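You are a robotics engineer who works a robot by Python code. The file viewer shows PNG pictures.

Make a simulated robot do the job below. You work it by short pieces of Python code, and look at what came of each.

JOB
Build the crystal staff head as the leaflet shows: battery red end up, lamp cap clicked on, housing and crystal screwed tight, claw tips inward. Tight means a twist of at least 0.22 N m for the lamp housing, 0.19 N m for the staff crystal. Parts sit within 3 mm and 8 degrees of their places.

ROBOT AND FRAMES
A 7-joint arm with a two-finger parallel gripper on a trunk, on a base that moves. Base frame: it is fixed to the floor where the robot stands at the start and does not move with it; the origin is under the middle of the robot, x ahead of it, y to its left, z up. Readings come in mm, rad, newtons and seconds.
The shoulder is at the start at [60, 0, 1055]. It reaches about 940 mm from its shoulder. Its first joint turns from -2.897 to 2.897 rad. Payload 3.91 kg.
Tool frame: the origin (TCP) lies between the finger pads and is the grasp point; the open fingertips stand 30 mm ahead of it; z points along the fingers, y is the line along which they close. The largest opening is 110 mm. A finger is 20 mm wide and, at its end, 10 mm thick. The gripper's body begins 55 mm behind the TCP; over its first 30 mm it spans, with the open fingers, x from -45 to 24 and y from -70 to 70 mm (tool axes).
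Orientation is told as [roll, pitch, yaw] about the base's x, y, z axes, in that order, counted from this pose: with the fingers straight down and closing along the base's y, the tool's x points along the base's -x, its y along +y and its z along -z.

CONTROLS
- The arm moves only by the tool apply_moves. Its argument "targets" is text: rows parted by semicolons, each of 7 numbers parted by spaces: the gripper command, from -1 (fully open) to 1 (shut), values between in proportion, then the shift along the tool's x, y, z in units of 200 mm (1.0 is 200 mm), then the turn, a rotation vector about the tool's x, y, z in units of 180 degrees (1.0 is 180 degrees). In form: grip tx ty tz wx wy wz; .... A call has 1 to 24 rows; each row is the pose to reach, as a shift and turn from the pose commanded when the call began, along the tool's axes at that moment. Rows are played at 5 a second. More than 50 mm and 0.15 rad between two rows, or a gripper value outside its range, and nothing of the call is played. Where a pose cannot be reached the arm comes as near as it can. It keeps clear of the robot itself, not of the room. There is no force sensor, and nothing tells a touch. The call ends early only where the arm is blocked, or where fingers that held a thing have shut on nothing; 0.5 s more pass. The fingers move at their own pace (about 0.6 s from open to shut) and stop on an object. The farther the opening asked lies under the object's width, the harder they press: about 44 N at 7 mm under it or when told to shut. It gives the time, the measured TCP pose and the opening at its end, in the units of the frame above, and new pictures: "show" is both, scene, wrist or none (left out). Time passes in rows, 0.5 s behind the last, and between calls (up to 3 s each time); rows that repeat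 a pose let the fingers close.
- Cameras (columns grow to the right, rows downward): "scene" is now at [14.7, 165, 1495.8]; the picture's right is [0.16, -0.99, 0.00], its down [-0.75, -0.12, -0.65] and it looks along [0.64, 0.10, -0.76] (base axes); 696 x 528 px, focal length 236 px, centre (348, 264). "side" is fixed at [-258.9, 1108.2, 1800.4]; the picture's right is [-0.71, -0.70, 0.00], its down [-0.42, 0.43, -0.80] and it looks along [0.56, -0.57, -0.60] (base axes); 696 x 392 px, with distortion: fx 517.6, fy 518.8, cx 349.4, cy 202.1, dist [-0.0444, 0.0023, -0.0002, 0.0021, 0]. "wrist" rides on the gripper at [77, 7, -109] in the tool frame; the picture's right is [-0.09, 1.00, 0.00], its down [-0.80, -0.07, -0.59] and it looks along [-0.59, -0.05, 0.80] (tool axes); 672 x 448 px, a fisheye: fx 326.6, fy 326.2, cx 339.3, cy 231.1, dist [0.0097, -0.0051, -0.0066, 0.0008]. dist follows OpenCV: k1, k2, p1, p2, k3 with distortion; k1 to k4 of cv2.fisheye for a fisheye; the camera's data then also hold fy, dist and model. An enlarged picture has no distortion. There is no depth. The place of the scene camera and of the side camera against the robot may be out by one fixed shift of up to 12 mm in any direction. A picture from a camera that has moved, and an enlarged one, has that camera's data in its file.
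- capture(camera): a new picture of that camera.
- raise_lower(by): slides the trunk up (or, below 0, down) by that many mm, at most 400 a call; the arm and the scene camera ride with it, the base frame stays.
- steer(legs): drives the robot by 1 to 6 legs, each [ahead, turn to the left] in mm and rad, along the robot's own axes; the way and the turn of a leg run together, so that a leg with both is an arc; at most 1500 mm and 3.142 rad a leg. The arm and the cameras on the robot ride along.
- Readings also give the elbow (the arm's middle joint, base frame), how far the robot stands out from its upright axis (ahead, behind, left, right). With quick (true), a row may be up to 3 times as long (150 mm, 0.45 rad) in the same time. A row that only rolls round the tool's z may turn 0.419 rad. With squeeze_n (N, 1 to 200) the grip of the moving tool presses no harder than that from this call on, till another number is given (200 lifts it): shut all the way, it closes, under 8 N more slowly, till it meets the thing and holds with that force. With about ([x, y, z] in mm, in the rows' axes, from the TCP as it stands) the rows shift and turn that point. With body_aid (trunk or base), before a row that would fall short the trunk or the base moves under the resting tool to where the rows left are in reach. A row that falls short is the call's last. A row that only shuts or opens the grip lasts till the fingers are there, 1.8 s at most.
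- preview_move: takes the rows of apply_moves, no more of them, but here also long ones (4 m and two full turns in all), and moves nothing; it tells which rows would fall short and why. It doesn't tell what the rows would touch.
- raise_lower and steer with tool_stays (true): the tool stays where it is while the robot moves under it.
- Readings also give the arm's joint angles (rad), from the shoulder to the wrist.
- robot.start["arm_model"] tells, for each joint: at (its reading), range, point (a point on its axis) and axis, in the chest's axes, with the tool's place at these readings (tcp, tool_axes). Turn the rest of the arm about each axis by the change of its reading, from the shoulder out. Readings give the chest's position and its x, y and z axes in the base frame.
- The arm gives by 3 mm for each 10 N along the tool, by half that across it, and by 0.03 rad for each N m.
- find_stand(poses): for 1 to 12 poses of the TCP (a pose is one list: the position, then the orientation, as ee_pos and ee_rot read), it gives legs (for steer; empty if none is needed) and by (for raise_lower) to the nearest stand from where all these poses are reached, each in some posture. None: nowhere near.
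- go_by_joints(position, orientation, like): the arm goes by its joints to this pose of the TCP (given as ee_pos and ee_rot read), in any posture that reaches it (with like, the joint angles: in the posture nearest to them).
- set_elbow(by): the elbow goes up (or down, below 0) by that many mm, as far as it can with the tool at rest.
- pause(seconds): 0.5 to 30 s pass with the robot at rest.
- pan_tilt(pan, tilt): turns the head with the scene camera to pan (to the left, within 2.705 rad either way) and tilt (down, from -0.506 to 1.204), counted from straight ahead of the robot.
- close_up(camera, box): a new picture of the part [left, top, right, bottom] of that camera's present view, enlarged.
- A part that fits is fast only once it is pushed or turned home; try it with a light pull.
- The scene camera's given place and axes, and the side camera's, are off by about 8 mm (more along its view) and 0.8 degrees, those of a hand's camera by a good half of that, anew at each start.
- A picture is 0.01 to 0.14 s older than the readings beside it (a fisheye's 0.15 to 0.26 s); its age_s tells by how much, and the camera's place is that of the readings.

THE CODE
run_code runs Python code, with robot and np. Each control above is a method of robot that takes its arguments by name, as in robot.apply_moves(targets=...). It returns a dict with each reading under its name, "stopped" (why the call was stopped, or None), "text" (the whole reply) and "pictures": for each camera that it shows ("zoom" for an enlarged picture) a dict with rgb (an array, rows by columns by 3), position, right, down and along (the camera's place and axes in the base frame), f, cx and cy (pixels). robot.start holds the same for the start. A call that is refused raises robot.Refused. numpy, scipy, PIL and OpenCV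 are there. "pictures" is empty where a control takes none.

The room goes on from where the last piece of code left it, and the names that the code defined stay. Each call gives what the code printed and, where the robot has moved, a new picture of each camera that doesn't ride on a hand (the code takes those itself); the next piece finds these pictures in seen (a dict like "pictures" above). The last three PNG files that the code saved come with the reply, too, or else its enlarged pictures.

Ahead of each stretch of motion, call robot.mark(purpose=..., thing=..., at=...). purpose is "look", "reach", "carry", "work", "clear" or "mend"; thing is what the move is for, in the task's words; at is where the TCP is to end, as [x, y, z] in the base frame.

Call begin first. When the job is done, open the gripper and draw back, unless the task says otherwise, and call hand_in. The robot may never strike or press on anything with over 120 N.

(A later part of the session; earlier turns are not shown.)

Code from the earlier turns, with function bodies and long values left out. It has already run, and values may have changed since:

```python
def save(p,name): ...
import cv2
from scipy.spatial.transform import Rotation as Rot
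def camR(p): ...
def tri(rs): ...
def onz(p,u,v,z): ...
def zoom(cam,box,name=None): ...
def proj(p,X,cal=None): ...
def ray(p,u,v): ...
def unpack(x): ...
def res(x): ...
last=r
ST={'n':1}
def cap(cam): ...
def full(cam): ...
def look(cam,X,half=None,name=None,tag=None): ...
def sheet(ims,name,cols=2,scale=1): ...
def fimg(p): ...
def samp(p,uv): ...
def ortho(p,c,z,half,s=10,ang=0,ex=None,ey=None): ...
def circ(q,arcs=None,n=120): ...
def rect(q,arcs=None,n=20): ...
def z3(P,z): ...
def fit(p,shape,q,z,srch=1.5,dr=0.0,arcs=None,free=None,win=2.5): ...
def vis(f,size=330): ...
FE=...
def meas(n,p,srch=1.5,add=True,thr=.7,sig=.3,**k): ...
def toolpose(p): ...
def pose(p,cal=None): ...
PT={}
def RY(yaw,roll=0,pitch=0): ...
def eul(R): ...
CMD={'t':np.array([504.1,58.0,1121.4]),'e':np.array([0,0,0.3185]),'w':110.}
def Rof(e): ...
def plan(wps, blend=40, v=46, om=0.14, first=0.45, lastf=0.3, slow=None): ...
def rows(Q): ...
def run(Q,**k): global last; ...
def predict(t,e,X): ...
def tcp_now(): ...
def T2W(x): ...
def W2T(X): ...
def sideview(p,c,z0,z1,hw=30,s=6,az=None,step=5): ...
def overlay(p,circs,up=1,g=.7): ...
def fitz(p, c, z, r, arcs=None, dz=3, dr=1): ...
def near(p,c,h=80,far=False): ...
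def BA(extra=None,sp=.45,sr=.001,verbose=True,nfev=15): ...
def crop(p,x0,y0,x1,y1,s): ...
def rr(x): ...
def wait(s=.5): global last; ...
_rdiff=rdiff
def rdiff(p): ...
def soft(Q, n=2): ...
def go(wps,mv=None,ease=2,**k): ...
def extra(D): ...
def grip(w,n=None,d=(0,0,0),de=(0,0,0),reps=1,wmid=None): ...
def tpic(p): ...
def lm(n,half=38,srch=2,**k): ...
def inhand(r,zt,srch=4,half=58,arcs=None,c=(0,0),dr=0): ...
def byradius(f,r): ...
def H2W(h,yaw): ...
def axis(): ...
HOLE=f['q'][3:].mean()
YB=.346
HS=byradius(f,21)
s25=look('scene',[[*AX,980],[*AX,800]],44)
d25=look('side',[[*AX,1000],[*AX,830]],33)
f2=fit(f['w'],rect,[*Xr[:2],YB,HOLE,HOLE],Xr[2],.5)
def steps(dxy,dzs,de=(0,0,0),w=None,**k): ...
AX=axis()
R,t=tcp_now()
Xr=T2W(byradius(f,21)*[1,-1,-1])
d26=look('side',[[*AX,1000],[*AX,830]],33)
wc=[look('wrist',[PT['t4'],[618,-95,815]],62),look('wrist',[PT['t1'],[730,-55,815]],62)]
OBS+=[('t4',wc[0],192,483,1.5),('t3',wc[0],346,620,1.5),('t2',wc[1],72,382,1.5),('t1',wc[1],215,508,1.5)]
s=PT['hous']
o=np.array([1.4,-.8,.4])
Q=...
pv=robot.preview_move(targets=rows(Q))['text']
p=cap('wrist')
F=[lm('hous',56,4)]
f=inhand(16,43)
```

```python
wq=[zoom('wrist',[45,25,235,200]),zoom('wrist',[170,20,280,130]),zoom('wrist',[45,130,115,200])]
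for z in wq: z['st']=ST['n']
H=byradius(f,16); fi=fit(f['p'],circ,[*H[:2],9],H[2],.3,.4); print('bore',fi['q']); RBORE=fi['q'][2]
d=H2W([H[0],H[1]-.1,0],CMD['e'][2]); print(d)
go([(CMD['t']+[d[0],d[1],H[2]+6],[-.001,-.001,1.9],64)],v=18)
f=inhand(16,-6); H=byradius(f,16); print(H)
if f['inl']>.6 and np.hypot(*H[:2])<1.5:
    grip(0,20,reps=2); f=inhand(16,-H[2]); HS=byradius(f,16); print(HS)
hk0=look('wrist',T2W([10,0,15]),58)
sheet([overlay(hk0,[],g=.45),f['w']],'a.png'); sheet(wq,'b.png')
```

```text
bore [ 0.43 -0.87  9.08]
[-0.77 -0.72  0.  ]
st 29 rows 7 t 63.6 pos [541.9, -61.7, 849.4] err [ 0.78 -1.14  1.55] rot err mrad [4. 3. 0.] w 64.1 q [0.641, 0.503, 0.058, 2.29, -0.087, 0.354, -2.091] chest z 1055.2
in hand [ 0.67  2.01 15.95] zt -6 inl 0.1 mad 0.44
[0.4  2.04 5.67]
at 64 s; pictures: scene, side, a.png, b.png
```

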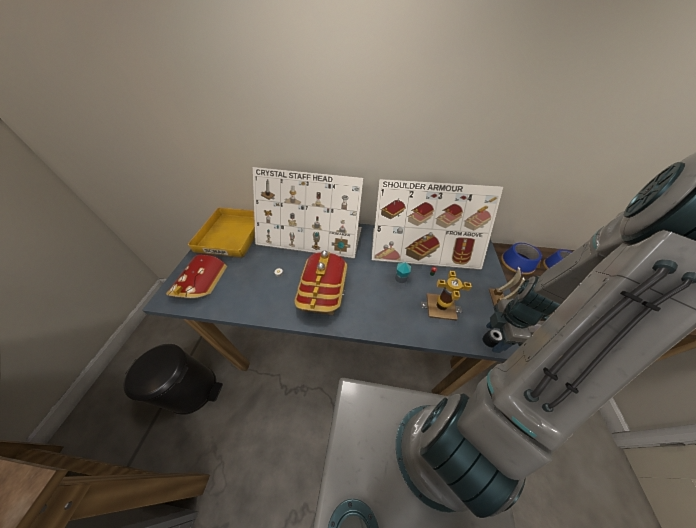

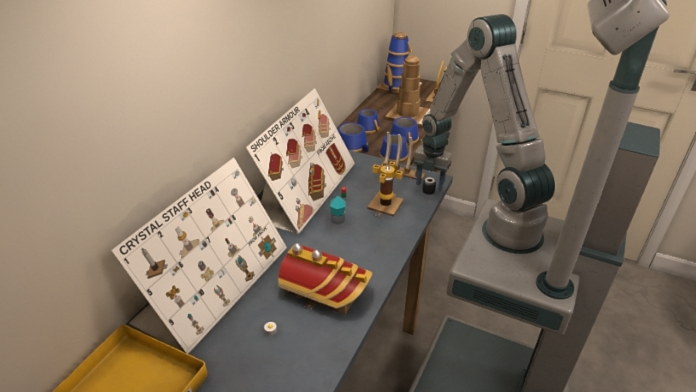

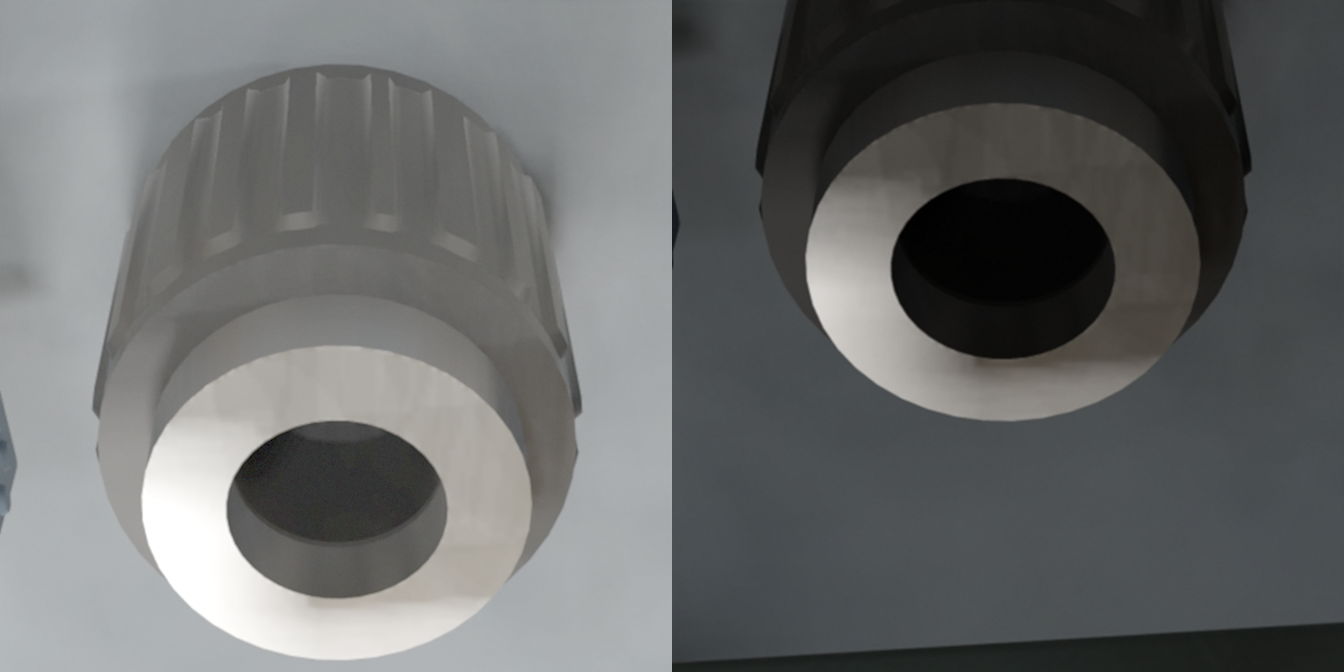

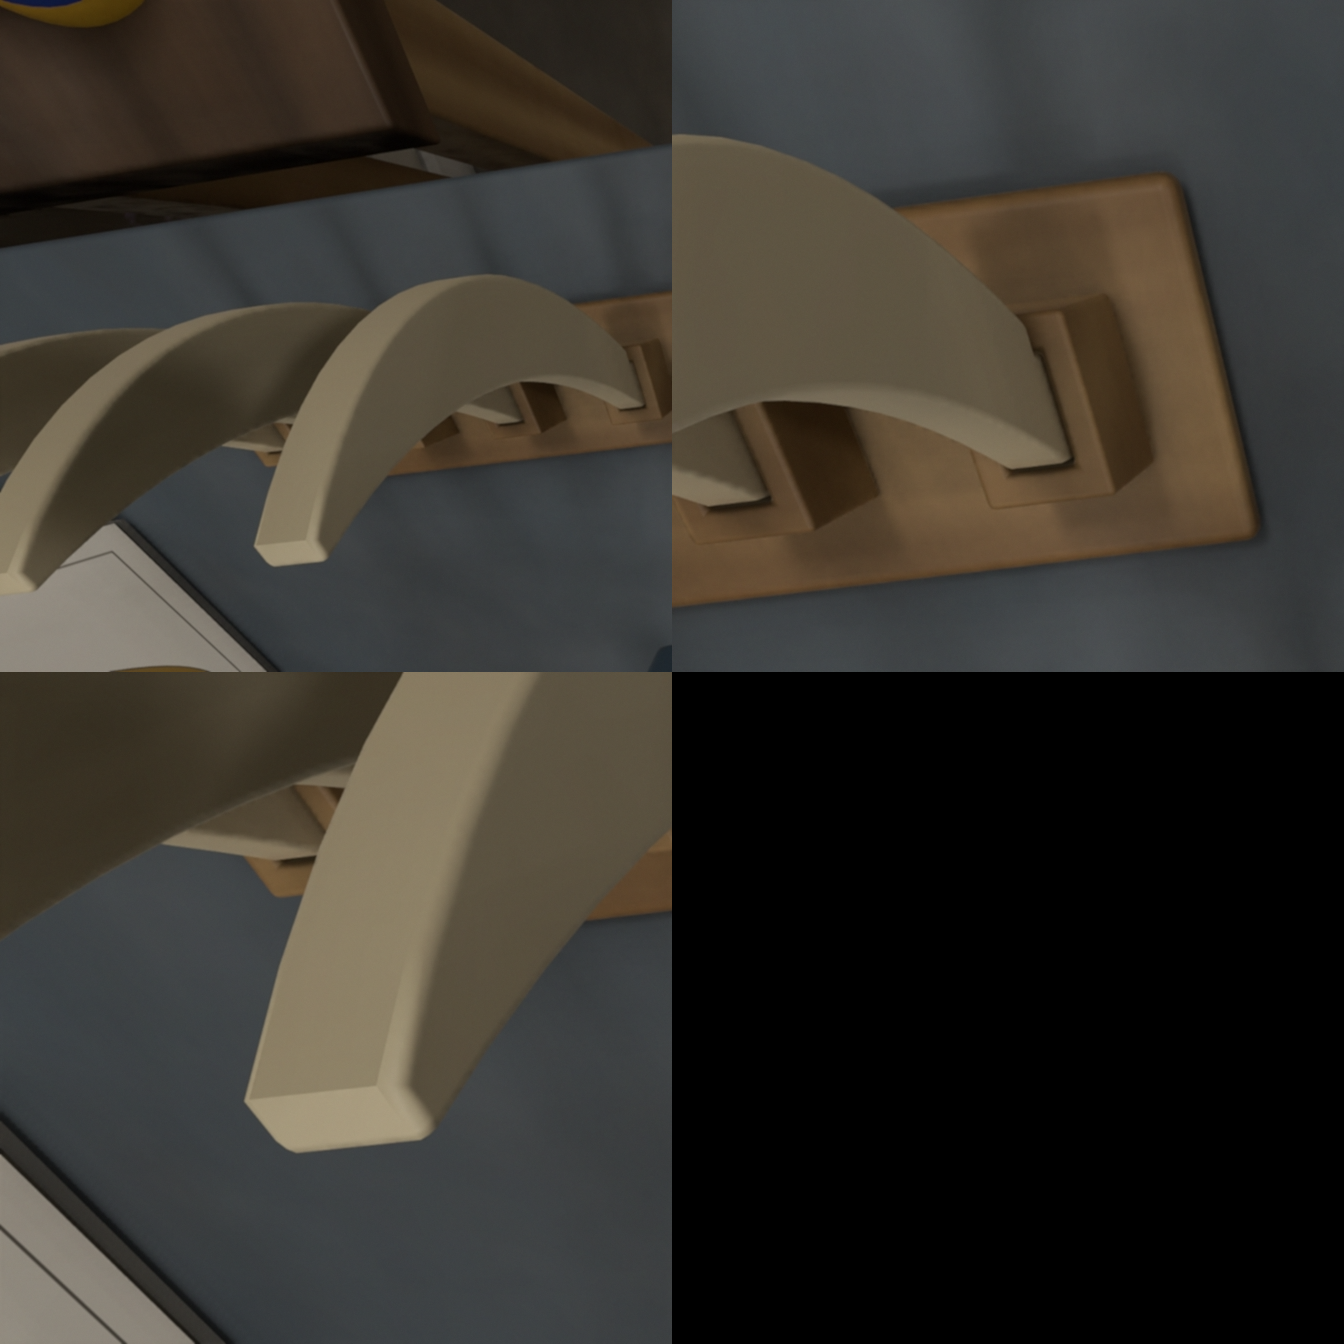

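```python
f=inhand(16,6.5); H=byradius(f,16); print(H); assert f['inl']>.8 and np.hypot(*H[:2])<2
d=H2W([H[0],H[1]-.1,0],CMD['e'][2]); dz=H[2]-6
run([np.r_[CMD['t']+[d[0],d[1],dz*k],CMD['e'],w] for k,w in((.55,60),(.92,54),(1,50),(1,0),(1,0))],squeeze_n=20)
f=inhand(16,-6); HS=byradius(f,16); print(HS)
hk0=look('wrist',T2W([10,0,10]),58)
sheet([overlay(hk0,[],g=.45),f['w']],'a.png')
```

```text
in hand [-0.79  0.74 15.97] zt 6.5 inl 0.98 mad 0.18
[-0.93  0.76 -6.69]
st 30 rows 5 t 65.6 pos [541.7, -60.6, 836.8] err [ 0.26 -1.14  1.65] rot err mrad [-2.  2.  3.] w 40.8 q [0.641, 0.536, 0.056, 2.29, -0.091, 0.314, -2.089] chest z 1055.2
in hand [-0.8   0.07 16.06] zt -6 inl 1.0 mad 0.1
[-0.49  0.03  6.39]
at 66 s; pictures: scene, side, a.png
```

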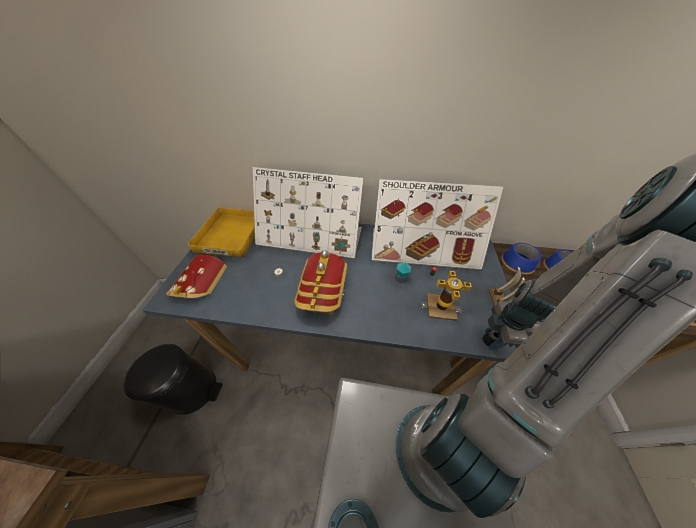

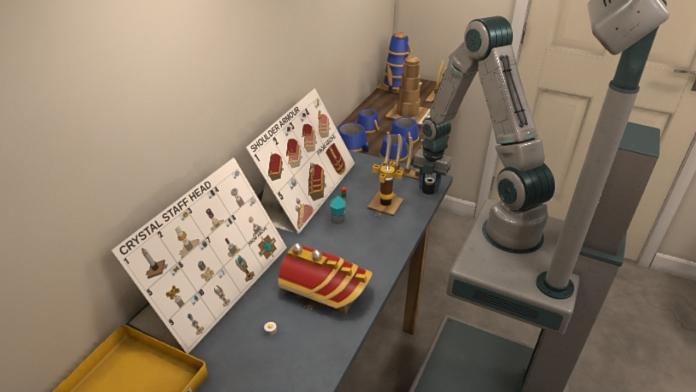

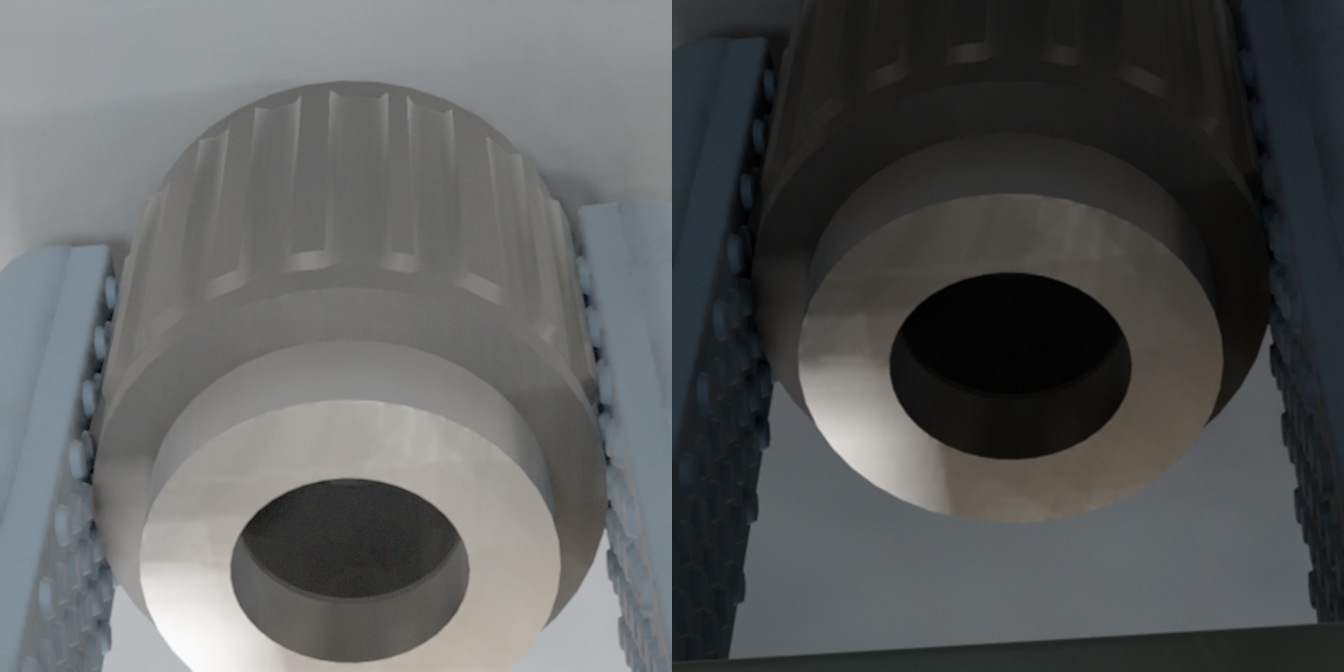

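```python
AX=axis(); o=np.array([1.3,-.8,.4]); e=np.array([-.001,-.001,2.9]); c=AX-H2W(HS,2.9)[:2]
robot.mark(purpose='carry',thing='lamp housing',at=[float(c[0]),float(c[1]),977])
Q=soft(plan([(np.r_[CMD['t'][:2],900],1.92,0),(np.r_[CMD['t'][:2]+[3,10],1030],2.2,0),(np.r_[c,1030]-o,e,0),(np.r_[c,990.5]-o,e,0)],blend=[10,60,18],slow=[(-22,12)])); Q=np.r_[Q,Q[-1:]]
pv=robot.preview_move(targets=rows(Q))['text']; print(pv); assert 'every row' in pv
run(Q); print([l for l in last['text'].split('\n') if 'allow' in l])
p=cap('wrist'); f=inhand(16,-HS[2]); print(byradius(f,16))
s31=look('scene',[[*AX,1000],[*AX,800]],44); d31=look('side',[[*AX,1010],[*AX,830]],33)
w31=look('wrist',[[*AX,936]],58)
sheet([w31,p,s31,d31],'a.png')
```

```text
every row is in reach
st 31 rows 17 t 69.3 pos [592.1, 99.8, 990.4] err [0.07 0.38 0.3 ] rot err mrad [-3. -4. -5.] w 40.8 q [0.518, 0.281, 0.391, 2.079, -0.141, 0.81, -2.62] chest z 1055.2
["joints allow a turn about the tool's z of: [6.283, -1.222]"]
in hand [-0.45  0.05 15.99] zt -6.39 inl 1.0 mad 0.1
[-0.49  0.05  6.35]
at 69 s; pictures: scene, side, a.png
```

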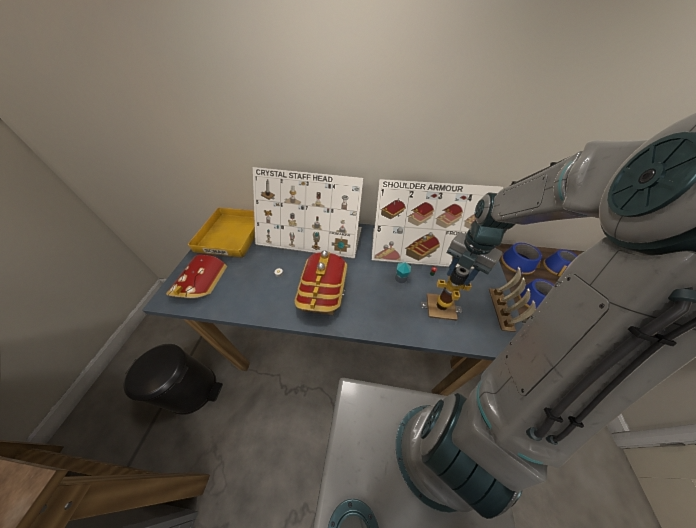

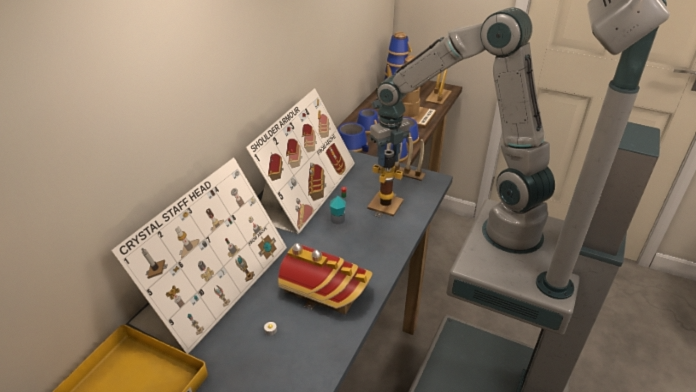

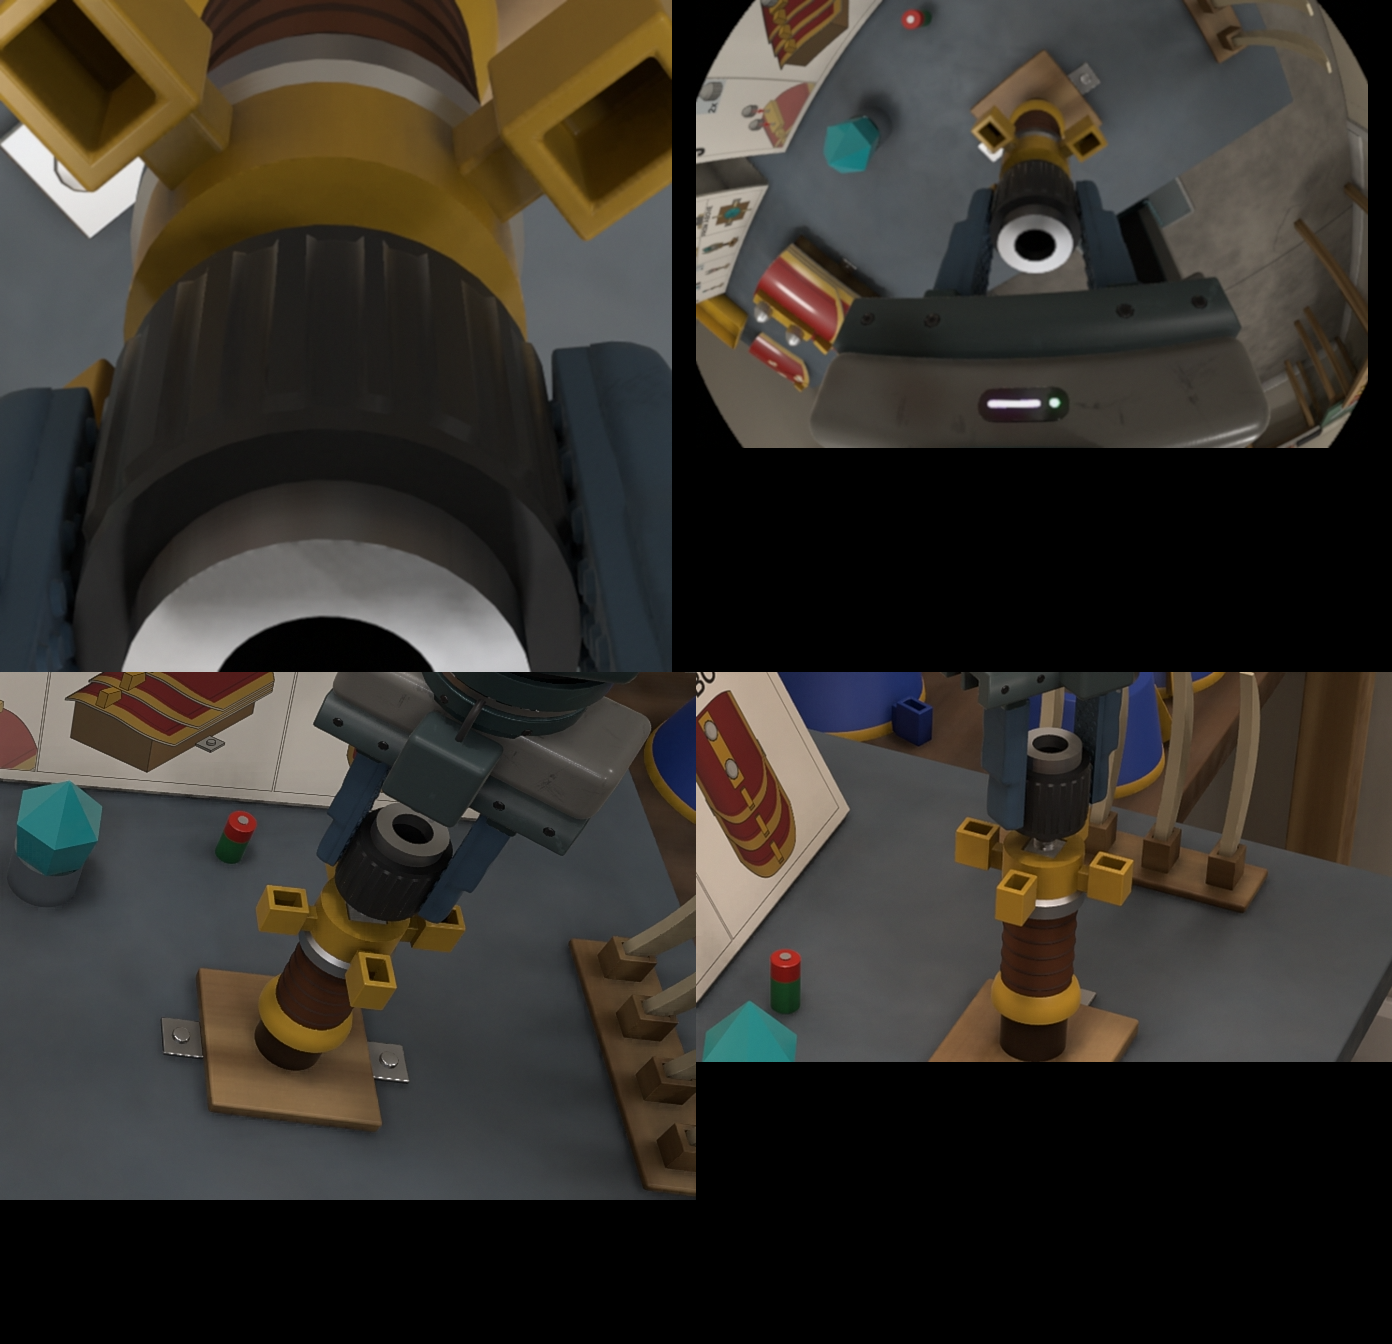

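```python
FE['h31']=(circ,[*AX,16.03],996.8)
F=[lm('bat'),lm('tabR',arcs=[0,2,3],free=[0,1,2,3],sig=3),meas('h31',f['w'],2.5),meas('h31',s31,2.5,thr=.55),meas('h31',d31,2.5,thr=.55),meas('bat',s31),meas('bat',d31)]
FE['hub']=(circ,[*AX,21],936)
F+=[meas('hub',p_,1.5,arcs=near(p_,AX,95),thr=.5,sig=.7) for p_ in (w31,s31,d31)]
zc_=look('wrist',PT['ctip'],38)
sheet([vis(f_,220) for f_ in F],'b.png',5); sheet([overlay(zc_,[[*PT['ctip'],1]])],'a.png',1)
```

```text
bat wrist 31 [719.15 162.69   3.05] 1.0 0.1 
tabR wrist 31 [612.27  46.83   0.35  23.47  20.6 ] 1.0 0.02 
h31 wrist 31 [594.25  98.77  15.81] 1.0 0.18 
h31 scene 31 [592.75  98.74  16.01] 0.69 0.13 
h31 side 31 [593.16  99.21  15.98] 0.71 0.17 
bat scene 31 [719.   162.29   3.1 ] 1.0 0.05 
bat side 31 [719.21 162.27   3.  ] 1.0 0.06 
hub wrist 31 [592.96  99.87  20.87] 0.89 0.18 
hub scene 31 [592.6   99.38  21.  ] 0.86 0.11 
hub side 31 [592.76  99.44  20.96] 0.84 0.14
at 69 s; pictures: b.png, a.png
```

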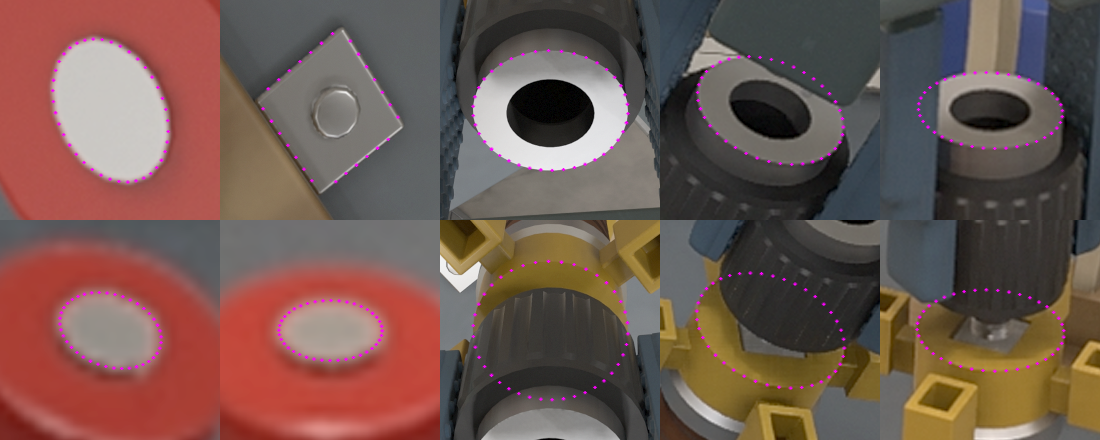

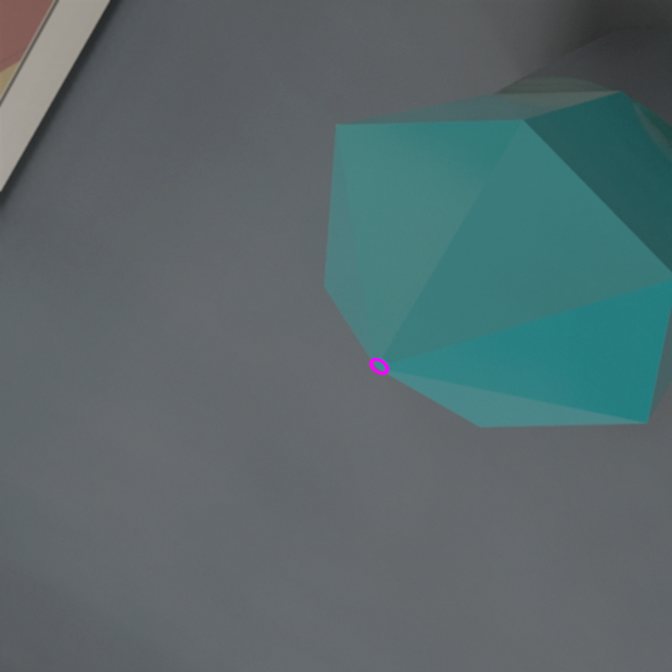

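```python
BA(extra,sp=.8,sr=.0015,verbose=['stud','foot','h31','hub','bat']); AX=axis()
R,t=tcp_now(); print(t,eul(R)*1000,t-CMD['t']); f=inhand(16,-HS[2]); HS=byradius(f,16); Xr=T2W(HS*[1,-1,-1]); print(HS,'top',Xr,'need',AX-Xr[:2],AX-PT['h31'][:2])
zb=PT['h31'][2]-44
B=[fit(p_,circ,[*PT['h31'][:2],20.5],zb,1.5,.5,arcs=near(p_,AX,65)) for p_ in (w31,s31,d31)]; print([(b['q'],round(b['inl'],2)) for b in B])
print(fitz(tpic(hk0),HS,HS[2]-44,20.5,[(-60,60)],dz=.1,dr=.6))
```

```text
wrist [-0.31 -0.37  0.09] cam in tool [  88.19    8.64 -114.53] sd [0.16 0.24 0.46] fg [ 9.54  0.37 29.82] cost 124.6 302
('wrist', 20) [-0.81 -0.17 -1.09] [-0.61 -0.31  0.19]
('wrist', 22) [ 0.58 -2.11  1.4 ] [-0.68  0.19  0.32]
('wrist', 25) [-0.69  0.28 -1.02] [-0.2  -0.72  0.61]
('wrist', 26) [ 0.56 -0.7  -1.  ] [ 0.15  0.81 -0.41]
('wrist', 28) [ 0.45 -0.49 -0.34] [0.28 1.04 0.08]
('wrist', 31) [-0.09  0.86 -1.07] [-0.33 -0.32  0.79]
bat [719.04 162.33 832.7 ] [0.25 0.21 0.52]
foot [592.59  98.89 838.68] [0.23 0.19 0.56]
h31 [593.24  98.71 996.77] [0.27 0.22 0.51]
hub [592.48  99.57 936.51] [0.27 0.21 0.55]
stud [592.63  98.86 949.63] [0.22 0.17 0.51]
[593.27  98.69 989.83] [  -3.35   -3.59 2895.66] [ 1.24 -0.73 -0.27]
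in hand [-0.51  0.07 16.06] zt -6.39 inl 1.0 mad 0.11
[-0.18  0.04  6.79] top [593.12  98.74 996.62] need [-0.51  0.13] [-0.63  0.17]
[(array([593.14,  98.84,  20.38]), 0.98), (array([593.04,  98.8 ,  20.39]), 1.0), (array([592.85,  99.24,  20.13]), 0.62)]
[-37.3   20.38]
at 69 s; pictures: 270_zoom.png
```

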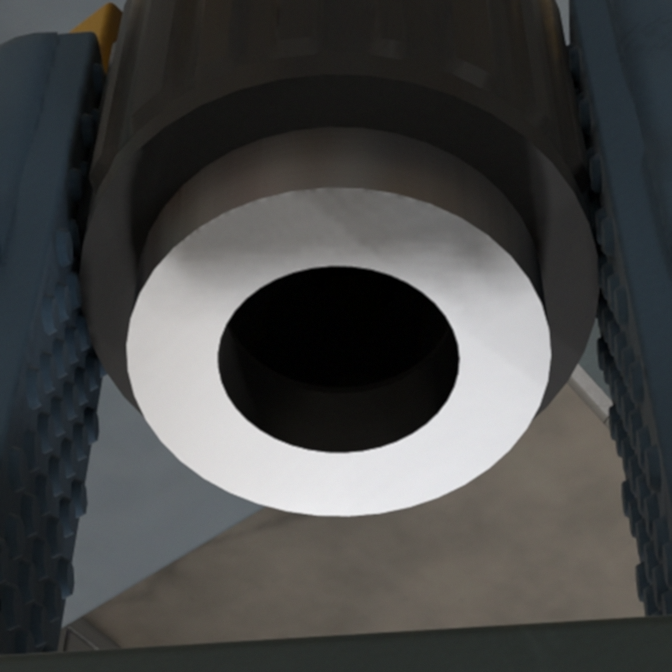

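```python
def topz(z0,r=16.03,dz=5,show=True):
    d=look('side',[[*AX,z0+15],[*AX,z0-120]],33); s_=look('scene',[[*AX,z0+10],[*AX,820]],44)
    a=fitz(d,AX,z0,r,dz=dz,dr=0)[0]; fd=fit(d,circ,[*AX,r],a,1,free=[0,1]); fs=fit(s_,circ,[*AX,r],a,1.5,free=[0,1])
    o_,v=ray(d,*fd['uv']); k=((AX-o_[:2])@v[:2])/(v[:2]@v[:2]); X=o_+k*v
    o2,v2=ray(s_,*fs['uv']); k=((AX-o2[:2])@v2[:2])/(v2[:2]@v2[:2]); X2=o2+k*v2
    print('top by side',X,round(fd['inl'],2),'by scene',X2,round(fs['inl'],2))
    return overlay(d,[[*X,r]]),overlay(s_,[[*X2,r]])
steps((-.5,.05),[-.8,-2.2,-4.5,-7.5,-10.5,-12.3,-13,-13],de=(.001,.001,0))
p=cap('wrist'); f=inhand(16,-HS[2]); print(byradius(f,16),toolpose(p)[1])
a,b=topz(986); hk1=look('wrist',T2W([10,0,25]),58)
sheet([a,b,overlay(hk1,[],g=.5)],'a.png')
```

```text
st 32 rows 8 t 71.0 pos [592.3, 97.9, 979.6] err [ 0.77 -1.57  2.5 ] rot err mrad [-2. -3. -5.] w 40.8 q [0.513, 0.302, 0.386, 2.089, -0.154, 0.78, -2.609] chest z 1055.3
in hand [-0.25  0.03 15.95] zt -6.79 inl 1.0 mad 0.24
[-0.51  0.06  6.48] [591.54  98.79 978.28]
top by side [592.57  98.84 985.85] 0.7 by scene [592.61  98.87 985.58] 0.73
at 71 s; pictures: scene, side, a.png
```

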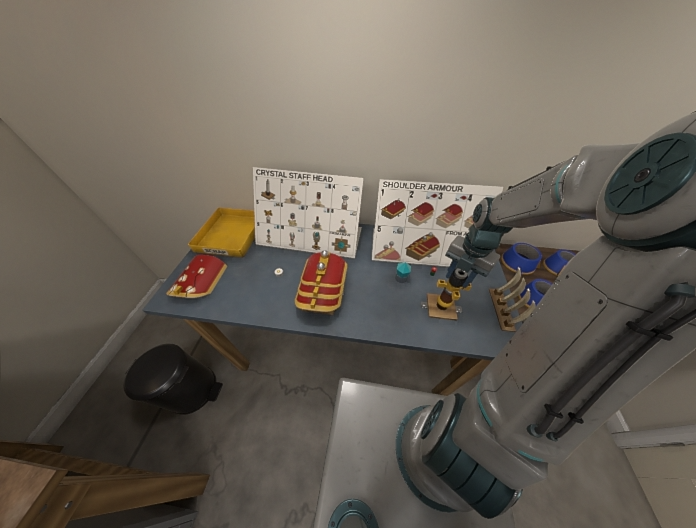

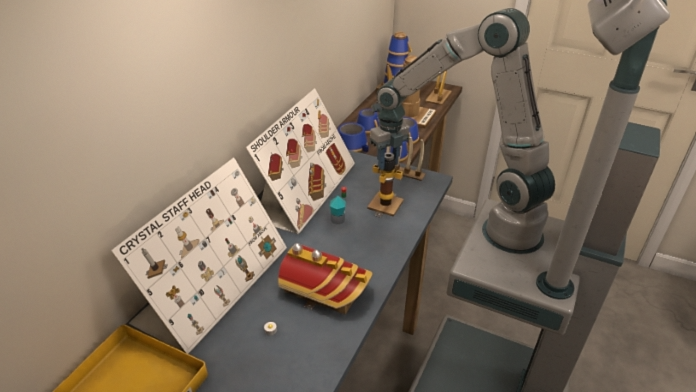

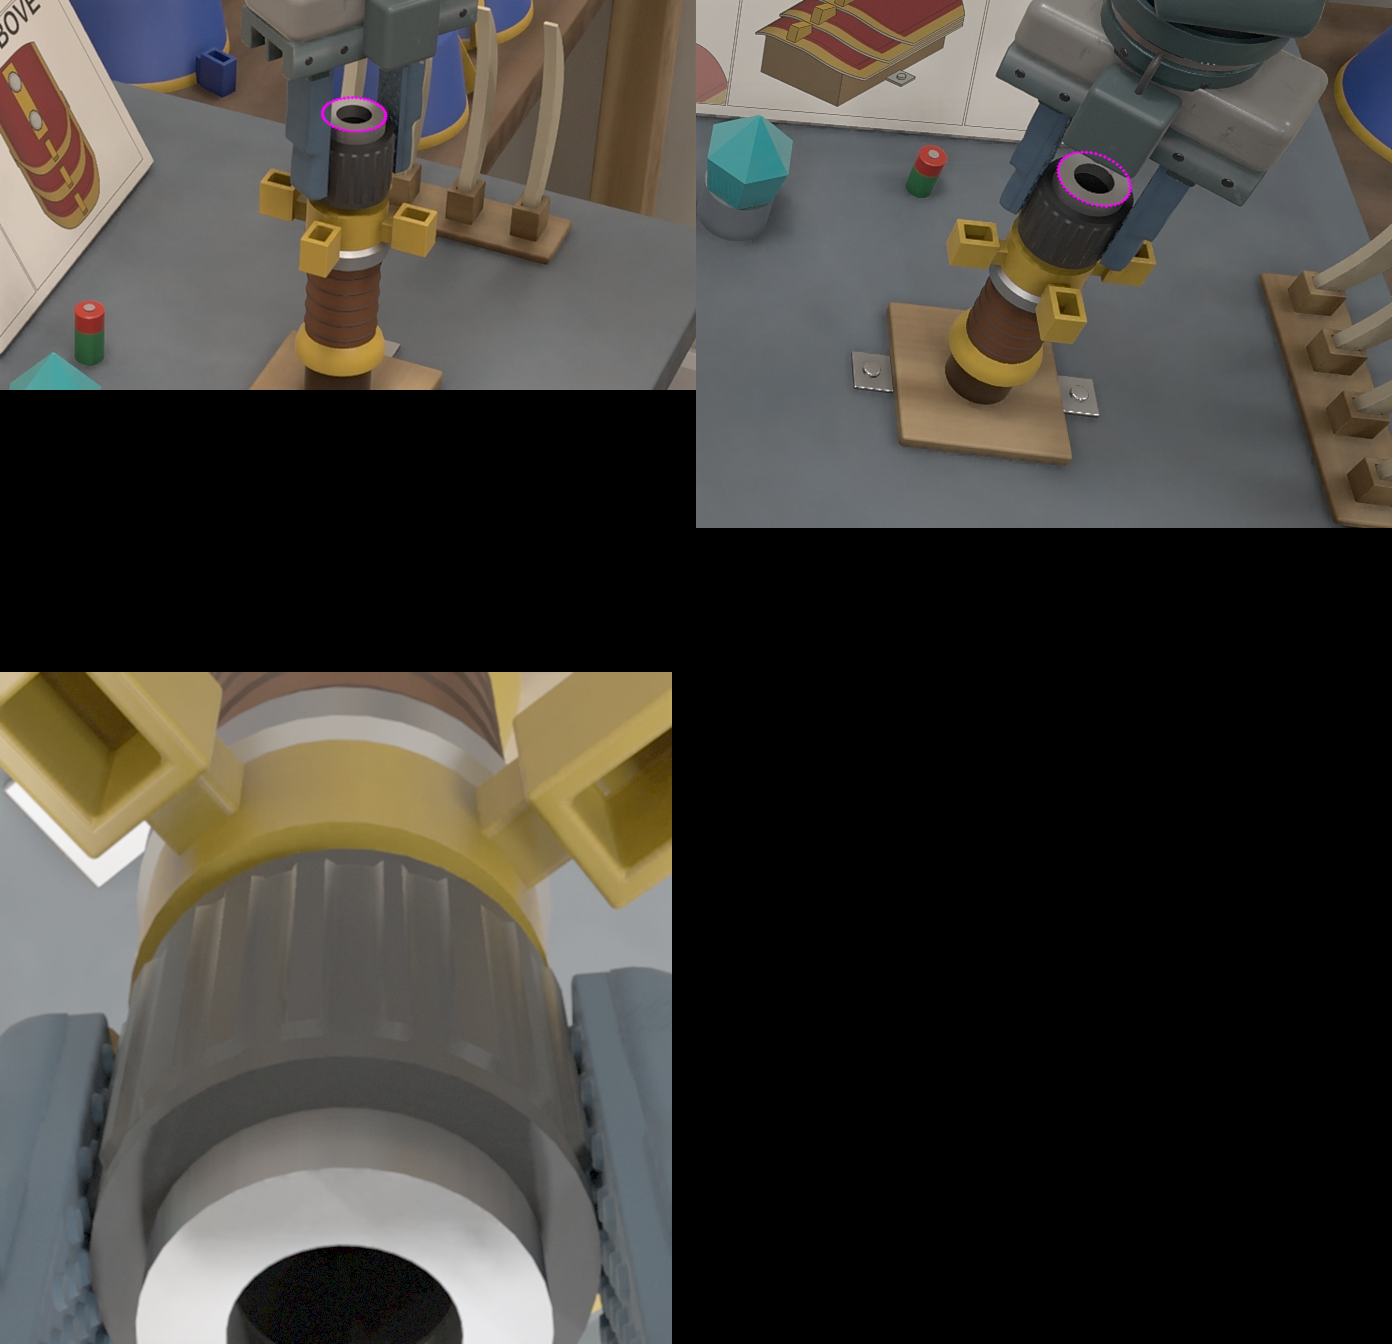

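```python
def rows(Q):
    R0=Rof(CMD['e']); o=[]; prev=np.zeros(3)
    for q in Q:
        rv=Rot.from_matrix(R0.T@Rof(q[3:6])).as_rotvec(); a=np.linalg.norm(rv)
        if a>1e-6:
            alt=rv*(a-2*np.pi)/a
            if np.linalg.norm(alt-prev)<np.linalg.norm(rv-prev): rv=alt
        prev=rv
        o.append(' '.join('%.6f'%x for x in [np.clip(1-2*q[6]/110,-1,1),*(R0.T@(q[:3]-CMD['t'])/200),*(rv/np.pi)]))
    return '; '.join(o)
def twist(dyaw,dz,om=.3,h=(0,0,0),w=None,dxy=(0,0)):
    n=int(np.ceil(abs(dyaw)/om))+2; wts=np.ones(n); wts[0]=.5; wts[-2:]=[.55,.1] ; s=np.r_[np.cumsum(wts)/wts.sum(),1]; y0=CMD['e'][2]; h=np.array([h[0],h[1],0])
    return np.array([np.r_[CMD['t']+H2W(h,y0)-H2W(h,y0+dyaw*k)+np.array([dxy[0],dxy[1],dz])*k,CMD['e']+[0,0,dyaw*k],CMD['w'] if w is None else w] for k in s])
Q=twist(-5.6,-2.2,h=[-.3,.05])
print(robot.preview_move(targets=rows(Q))['text'])
robot.mark(purpose='work',thing='lamp housing',at=[float(AX[0]),float(AX[1]),974])
try: run(Q,squeeze_n=15)
except robot.Refused as ex:
    print('refused',ex); run(Q,squeeze_n=15,quick=True)
print([l for l in last['text'].split('\n') if 'allow' in l])
p=cap('wrist'); f=inhand(16,-HS[2]); print(byradius(f,16),toolpose(p)[1],eul(toolpose(p)[0])*1000)
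a,b=topz(983); hk2=look('wrist',T2W([10,0,25]),58)
sheet([a,b,overlay(hk1,[],g=.5),overlay(hk2,[],g=.5)],'a.png')
```

```text
every row is in reach
st 33 rows 22 t 75.5 pos [591.8, 99.6, 977.7] err [ 0.26 -0.08  2.8 ] rot err mrad [-1. -2.  5.] w 40.8 q [-0.415, 0.353, -0.691, 2.091, 0.312, 0.801, 2.55] chest z 1055.1
["joints allow a turn about the tool's z of: [1.222, -6.283]"]
in hand [-0.2   0.04 15.97] zt -6.79 inl 1.0 mad 0.12
[-0.35  0.05  6.61] [592.25  99.16 977.46] [   -0.53    -2.04 -2697.  ]
top by side [592.75  98.99 984.3 ] 0.31 by scene [592.59  98.76 984.07] 0.79
at 76 s; pictures: scene, side, a.png
```

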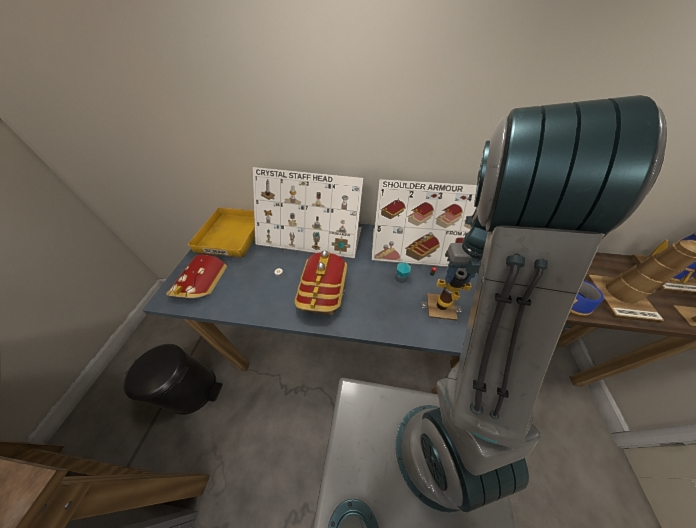

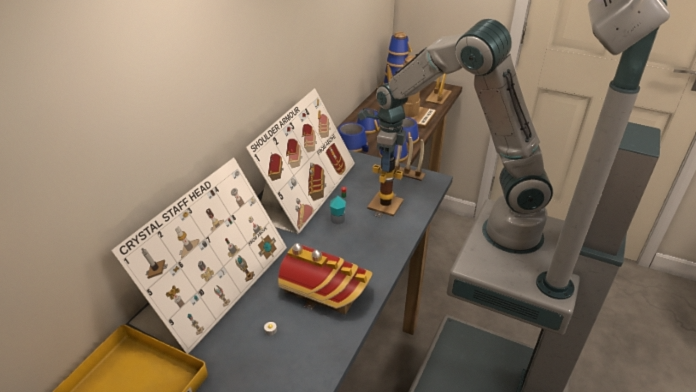

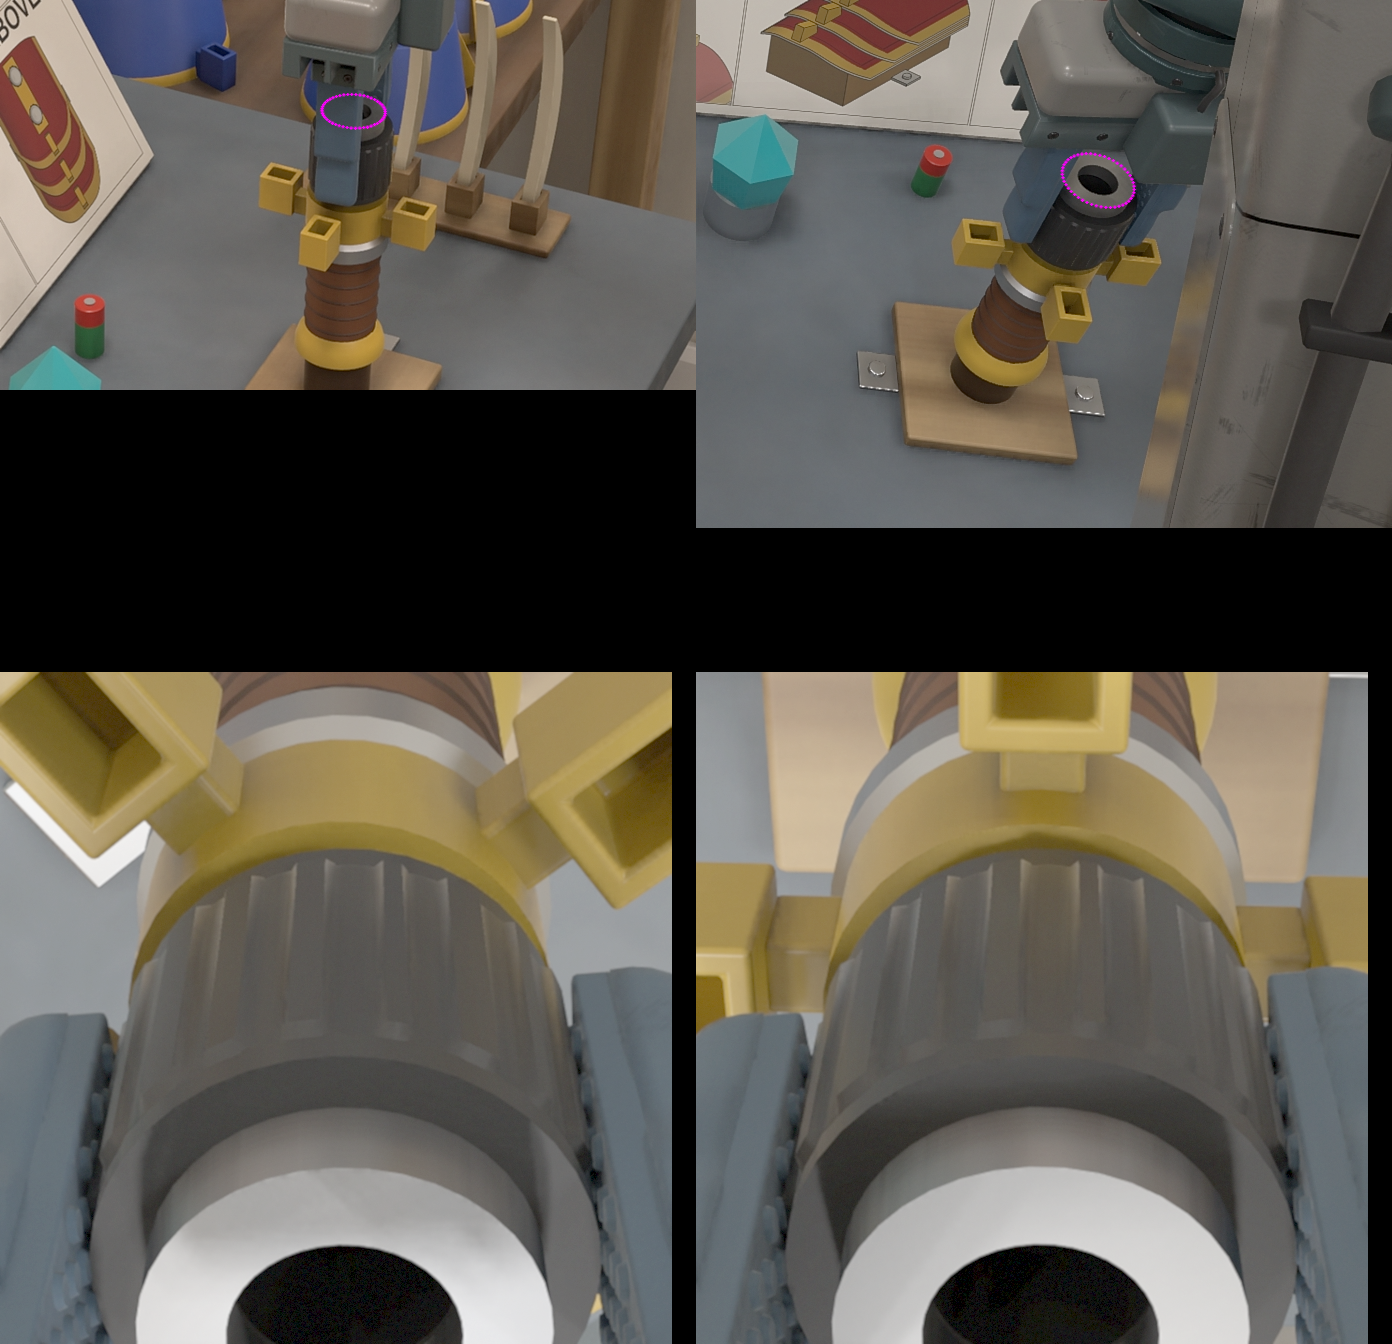

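```python
def rewind(yaw,wopen,n,dz=0):
    dy=yaw-CMD['e'][2]; m=int(np.ceil(abs(dy)/.40))+1; wts=np.ones(m); wts[0]=wts[-1]=.5; s=np.cumsum(wts)/wts.sum()
    Q=[np.r_[CMD['t'],CMD['e'],wopen]]+[np.r_[CMD['t']+[0,0,dz*k],CMD['e']+[0,0,dy*k],wopen] for k in s]; Q+=[np.r_[Q[-1][:6],0]]*2
    return run(Q,squeeze_n=n)
def unroll(p,r,z0,z1,c=(0,0),a=70,s=6,sz=6):
    h=tpic(p); an=np.radians(np.arange(a*s,-a*s-1,-1)/s); zz=np.arange(z1*sz,z0*sz,-1)/sz
    X=np.stack(np.broadcast_arrays(c[0]+r*np.cos(an)[None],c[1]+r*np.sin(an)[None],zz[:,None]),-1); uv=proj(h,X).astype(np.float32)
    im=cv2.remap(p['rgb'],uv[...,0],uv[...,1],cv2.INTER_CUBIC).astype(float); lo,hi=np.percentile(im,[1,97]); im=(np.clip((im-lo)/(hi-lo),0,1)**.7*255).astype(np.uint8)
    for k in range(0,2*a+1,10): cv2.line(im,(k*s,0),(k*s,10),(255,255,0),1)
    return im
rewind(2.62,58,15)
f=inhand(16,-9.5); HS=byradius(f,16); print(HS); hk3=look('wrist',T2W([10,0,25]),58); a,b=topz(984)
assert f['inl']>.8
run(twist(-5.1,-1.6,h=HS*.5))
f=inhand(16,-HS[2]); print(byradius(f,16),eul(toolpose(full('wrist'))[0])*1000); hk4=look('wrist',T2W([10,0,25]),58); a,b=topz(982)
sheet([a,b,overlay(hk3,[],g=.5),overlay(hk4,[],g=.5)],'a.png')
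sheet([unroll(k,20.7,HS[2]-44,HS[2]-10,HS) for k in (hk3,hk4)],'b.png',1)
```

```text
st 34 rows 18 t 81.1 pos [591.9, 98.4, 975.7] err [ 0.36 -1.28  0.8 ] rot err mrad [4. 0. 5.] w 40.5 q [0.489, 0.307, 0.363, 2.093, -0.157, 0.771, -2.33] chest z 1055.1
in hand [-0.22 -0.08 15.9 ] zt -9.5 inl 0.97 mad 0.24
[-0.78 -0.03  8.84]
top by side [592.8   99.03 984.28] 0.97 by scene [592.62  98.93 984.05] 0.81
st 35 rows 20 t 85.4 pos [592.0, 99.1, 974.4] err [ 0.51 -1.01  1.1 ] rot err mrad [ 2. -2.  3.] w 40.5 q [-0.4, 0.354, -0.668, 2.098, 0.305, 0.785, 2.339] chest z 1055.3
in hand [-0.75 -0.01 16.  ] zt -8.84 inl 1.0 mad 0.2
[-0.76 -0.01  8.82] [    1.87    -0.37 -2478.06]
top by side [592.58  98.85 982.9 ] 0.43 by scene [592.61  98.88 982.64] 0.56
at 85 s; pictures: scene, side, a.png, b.png
```

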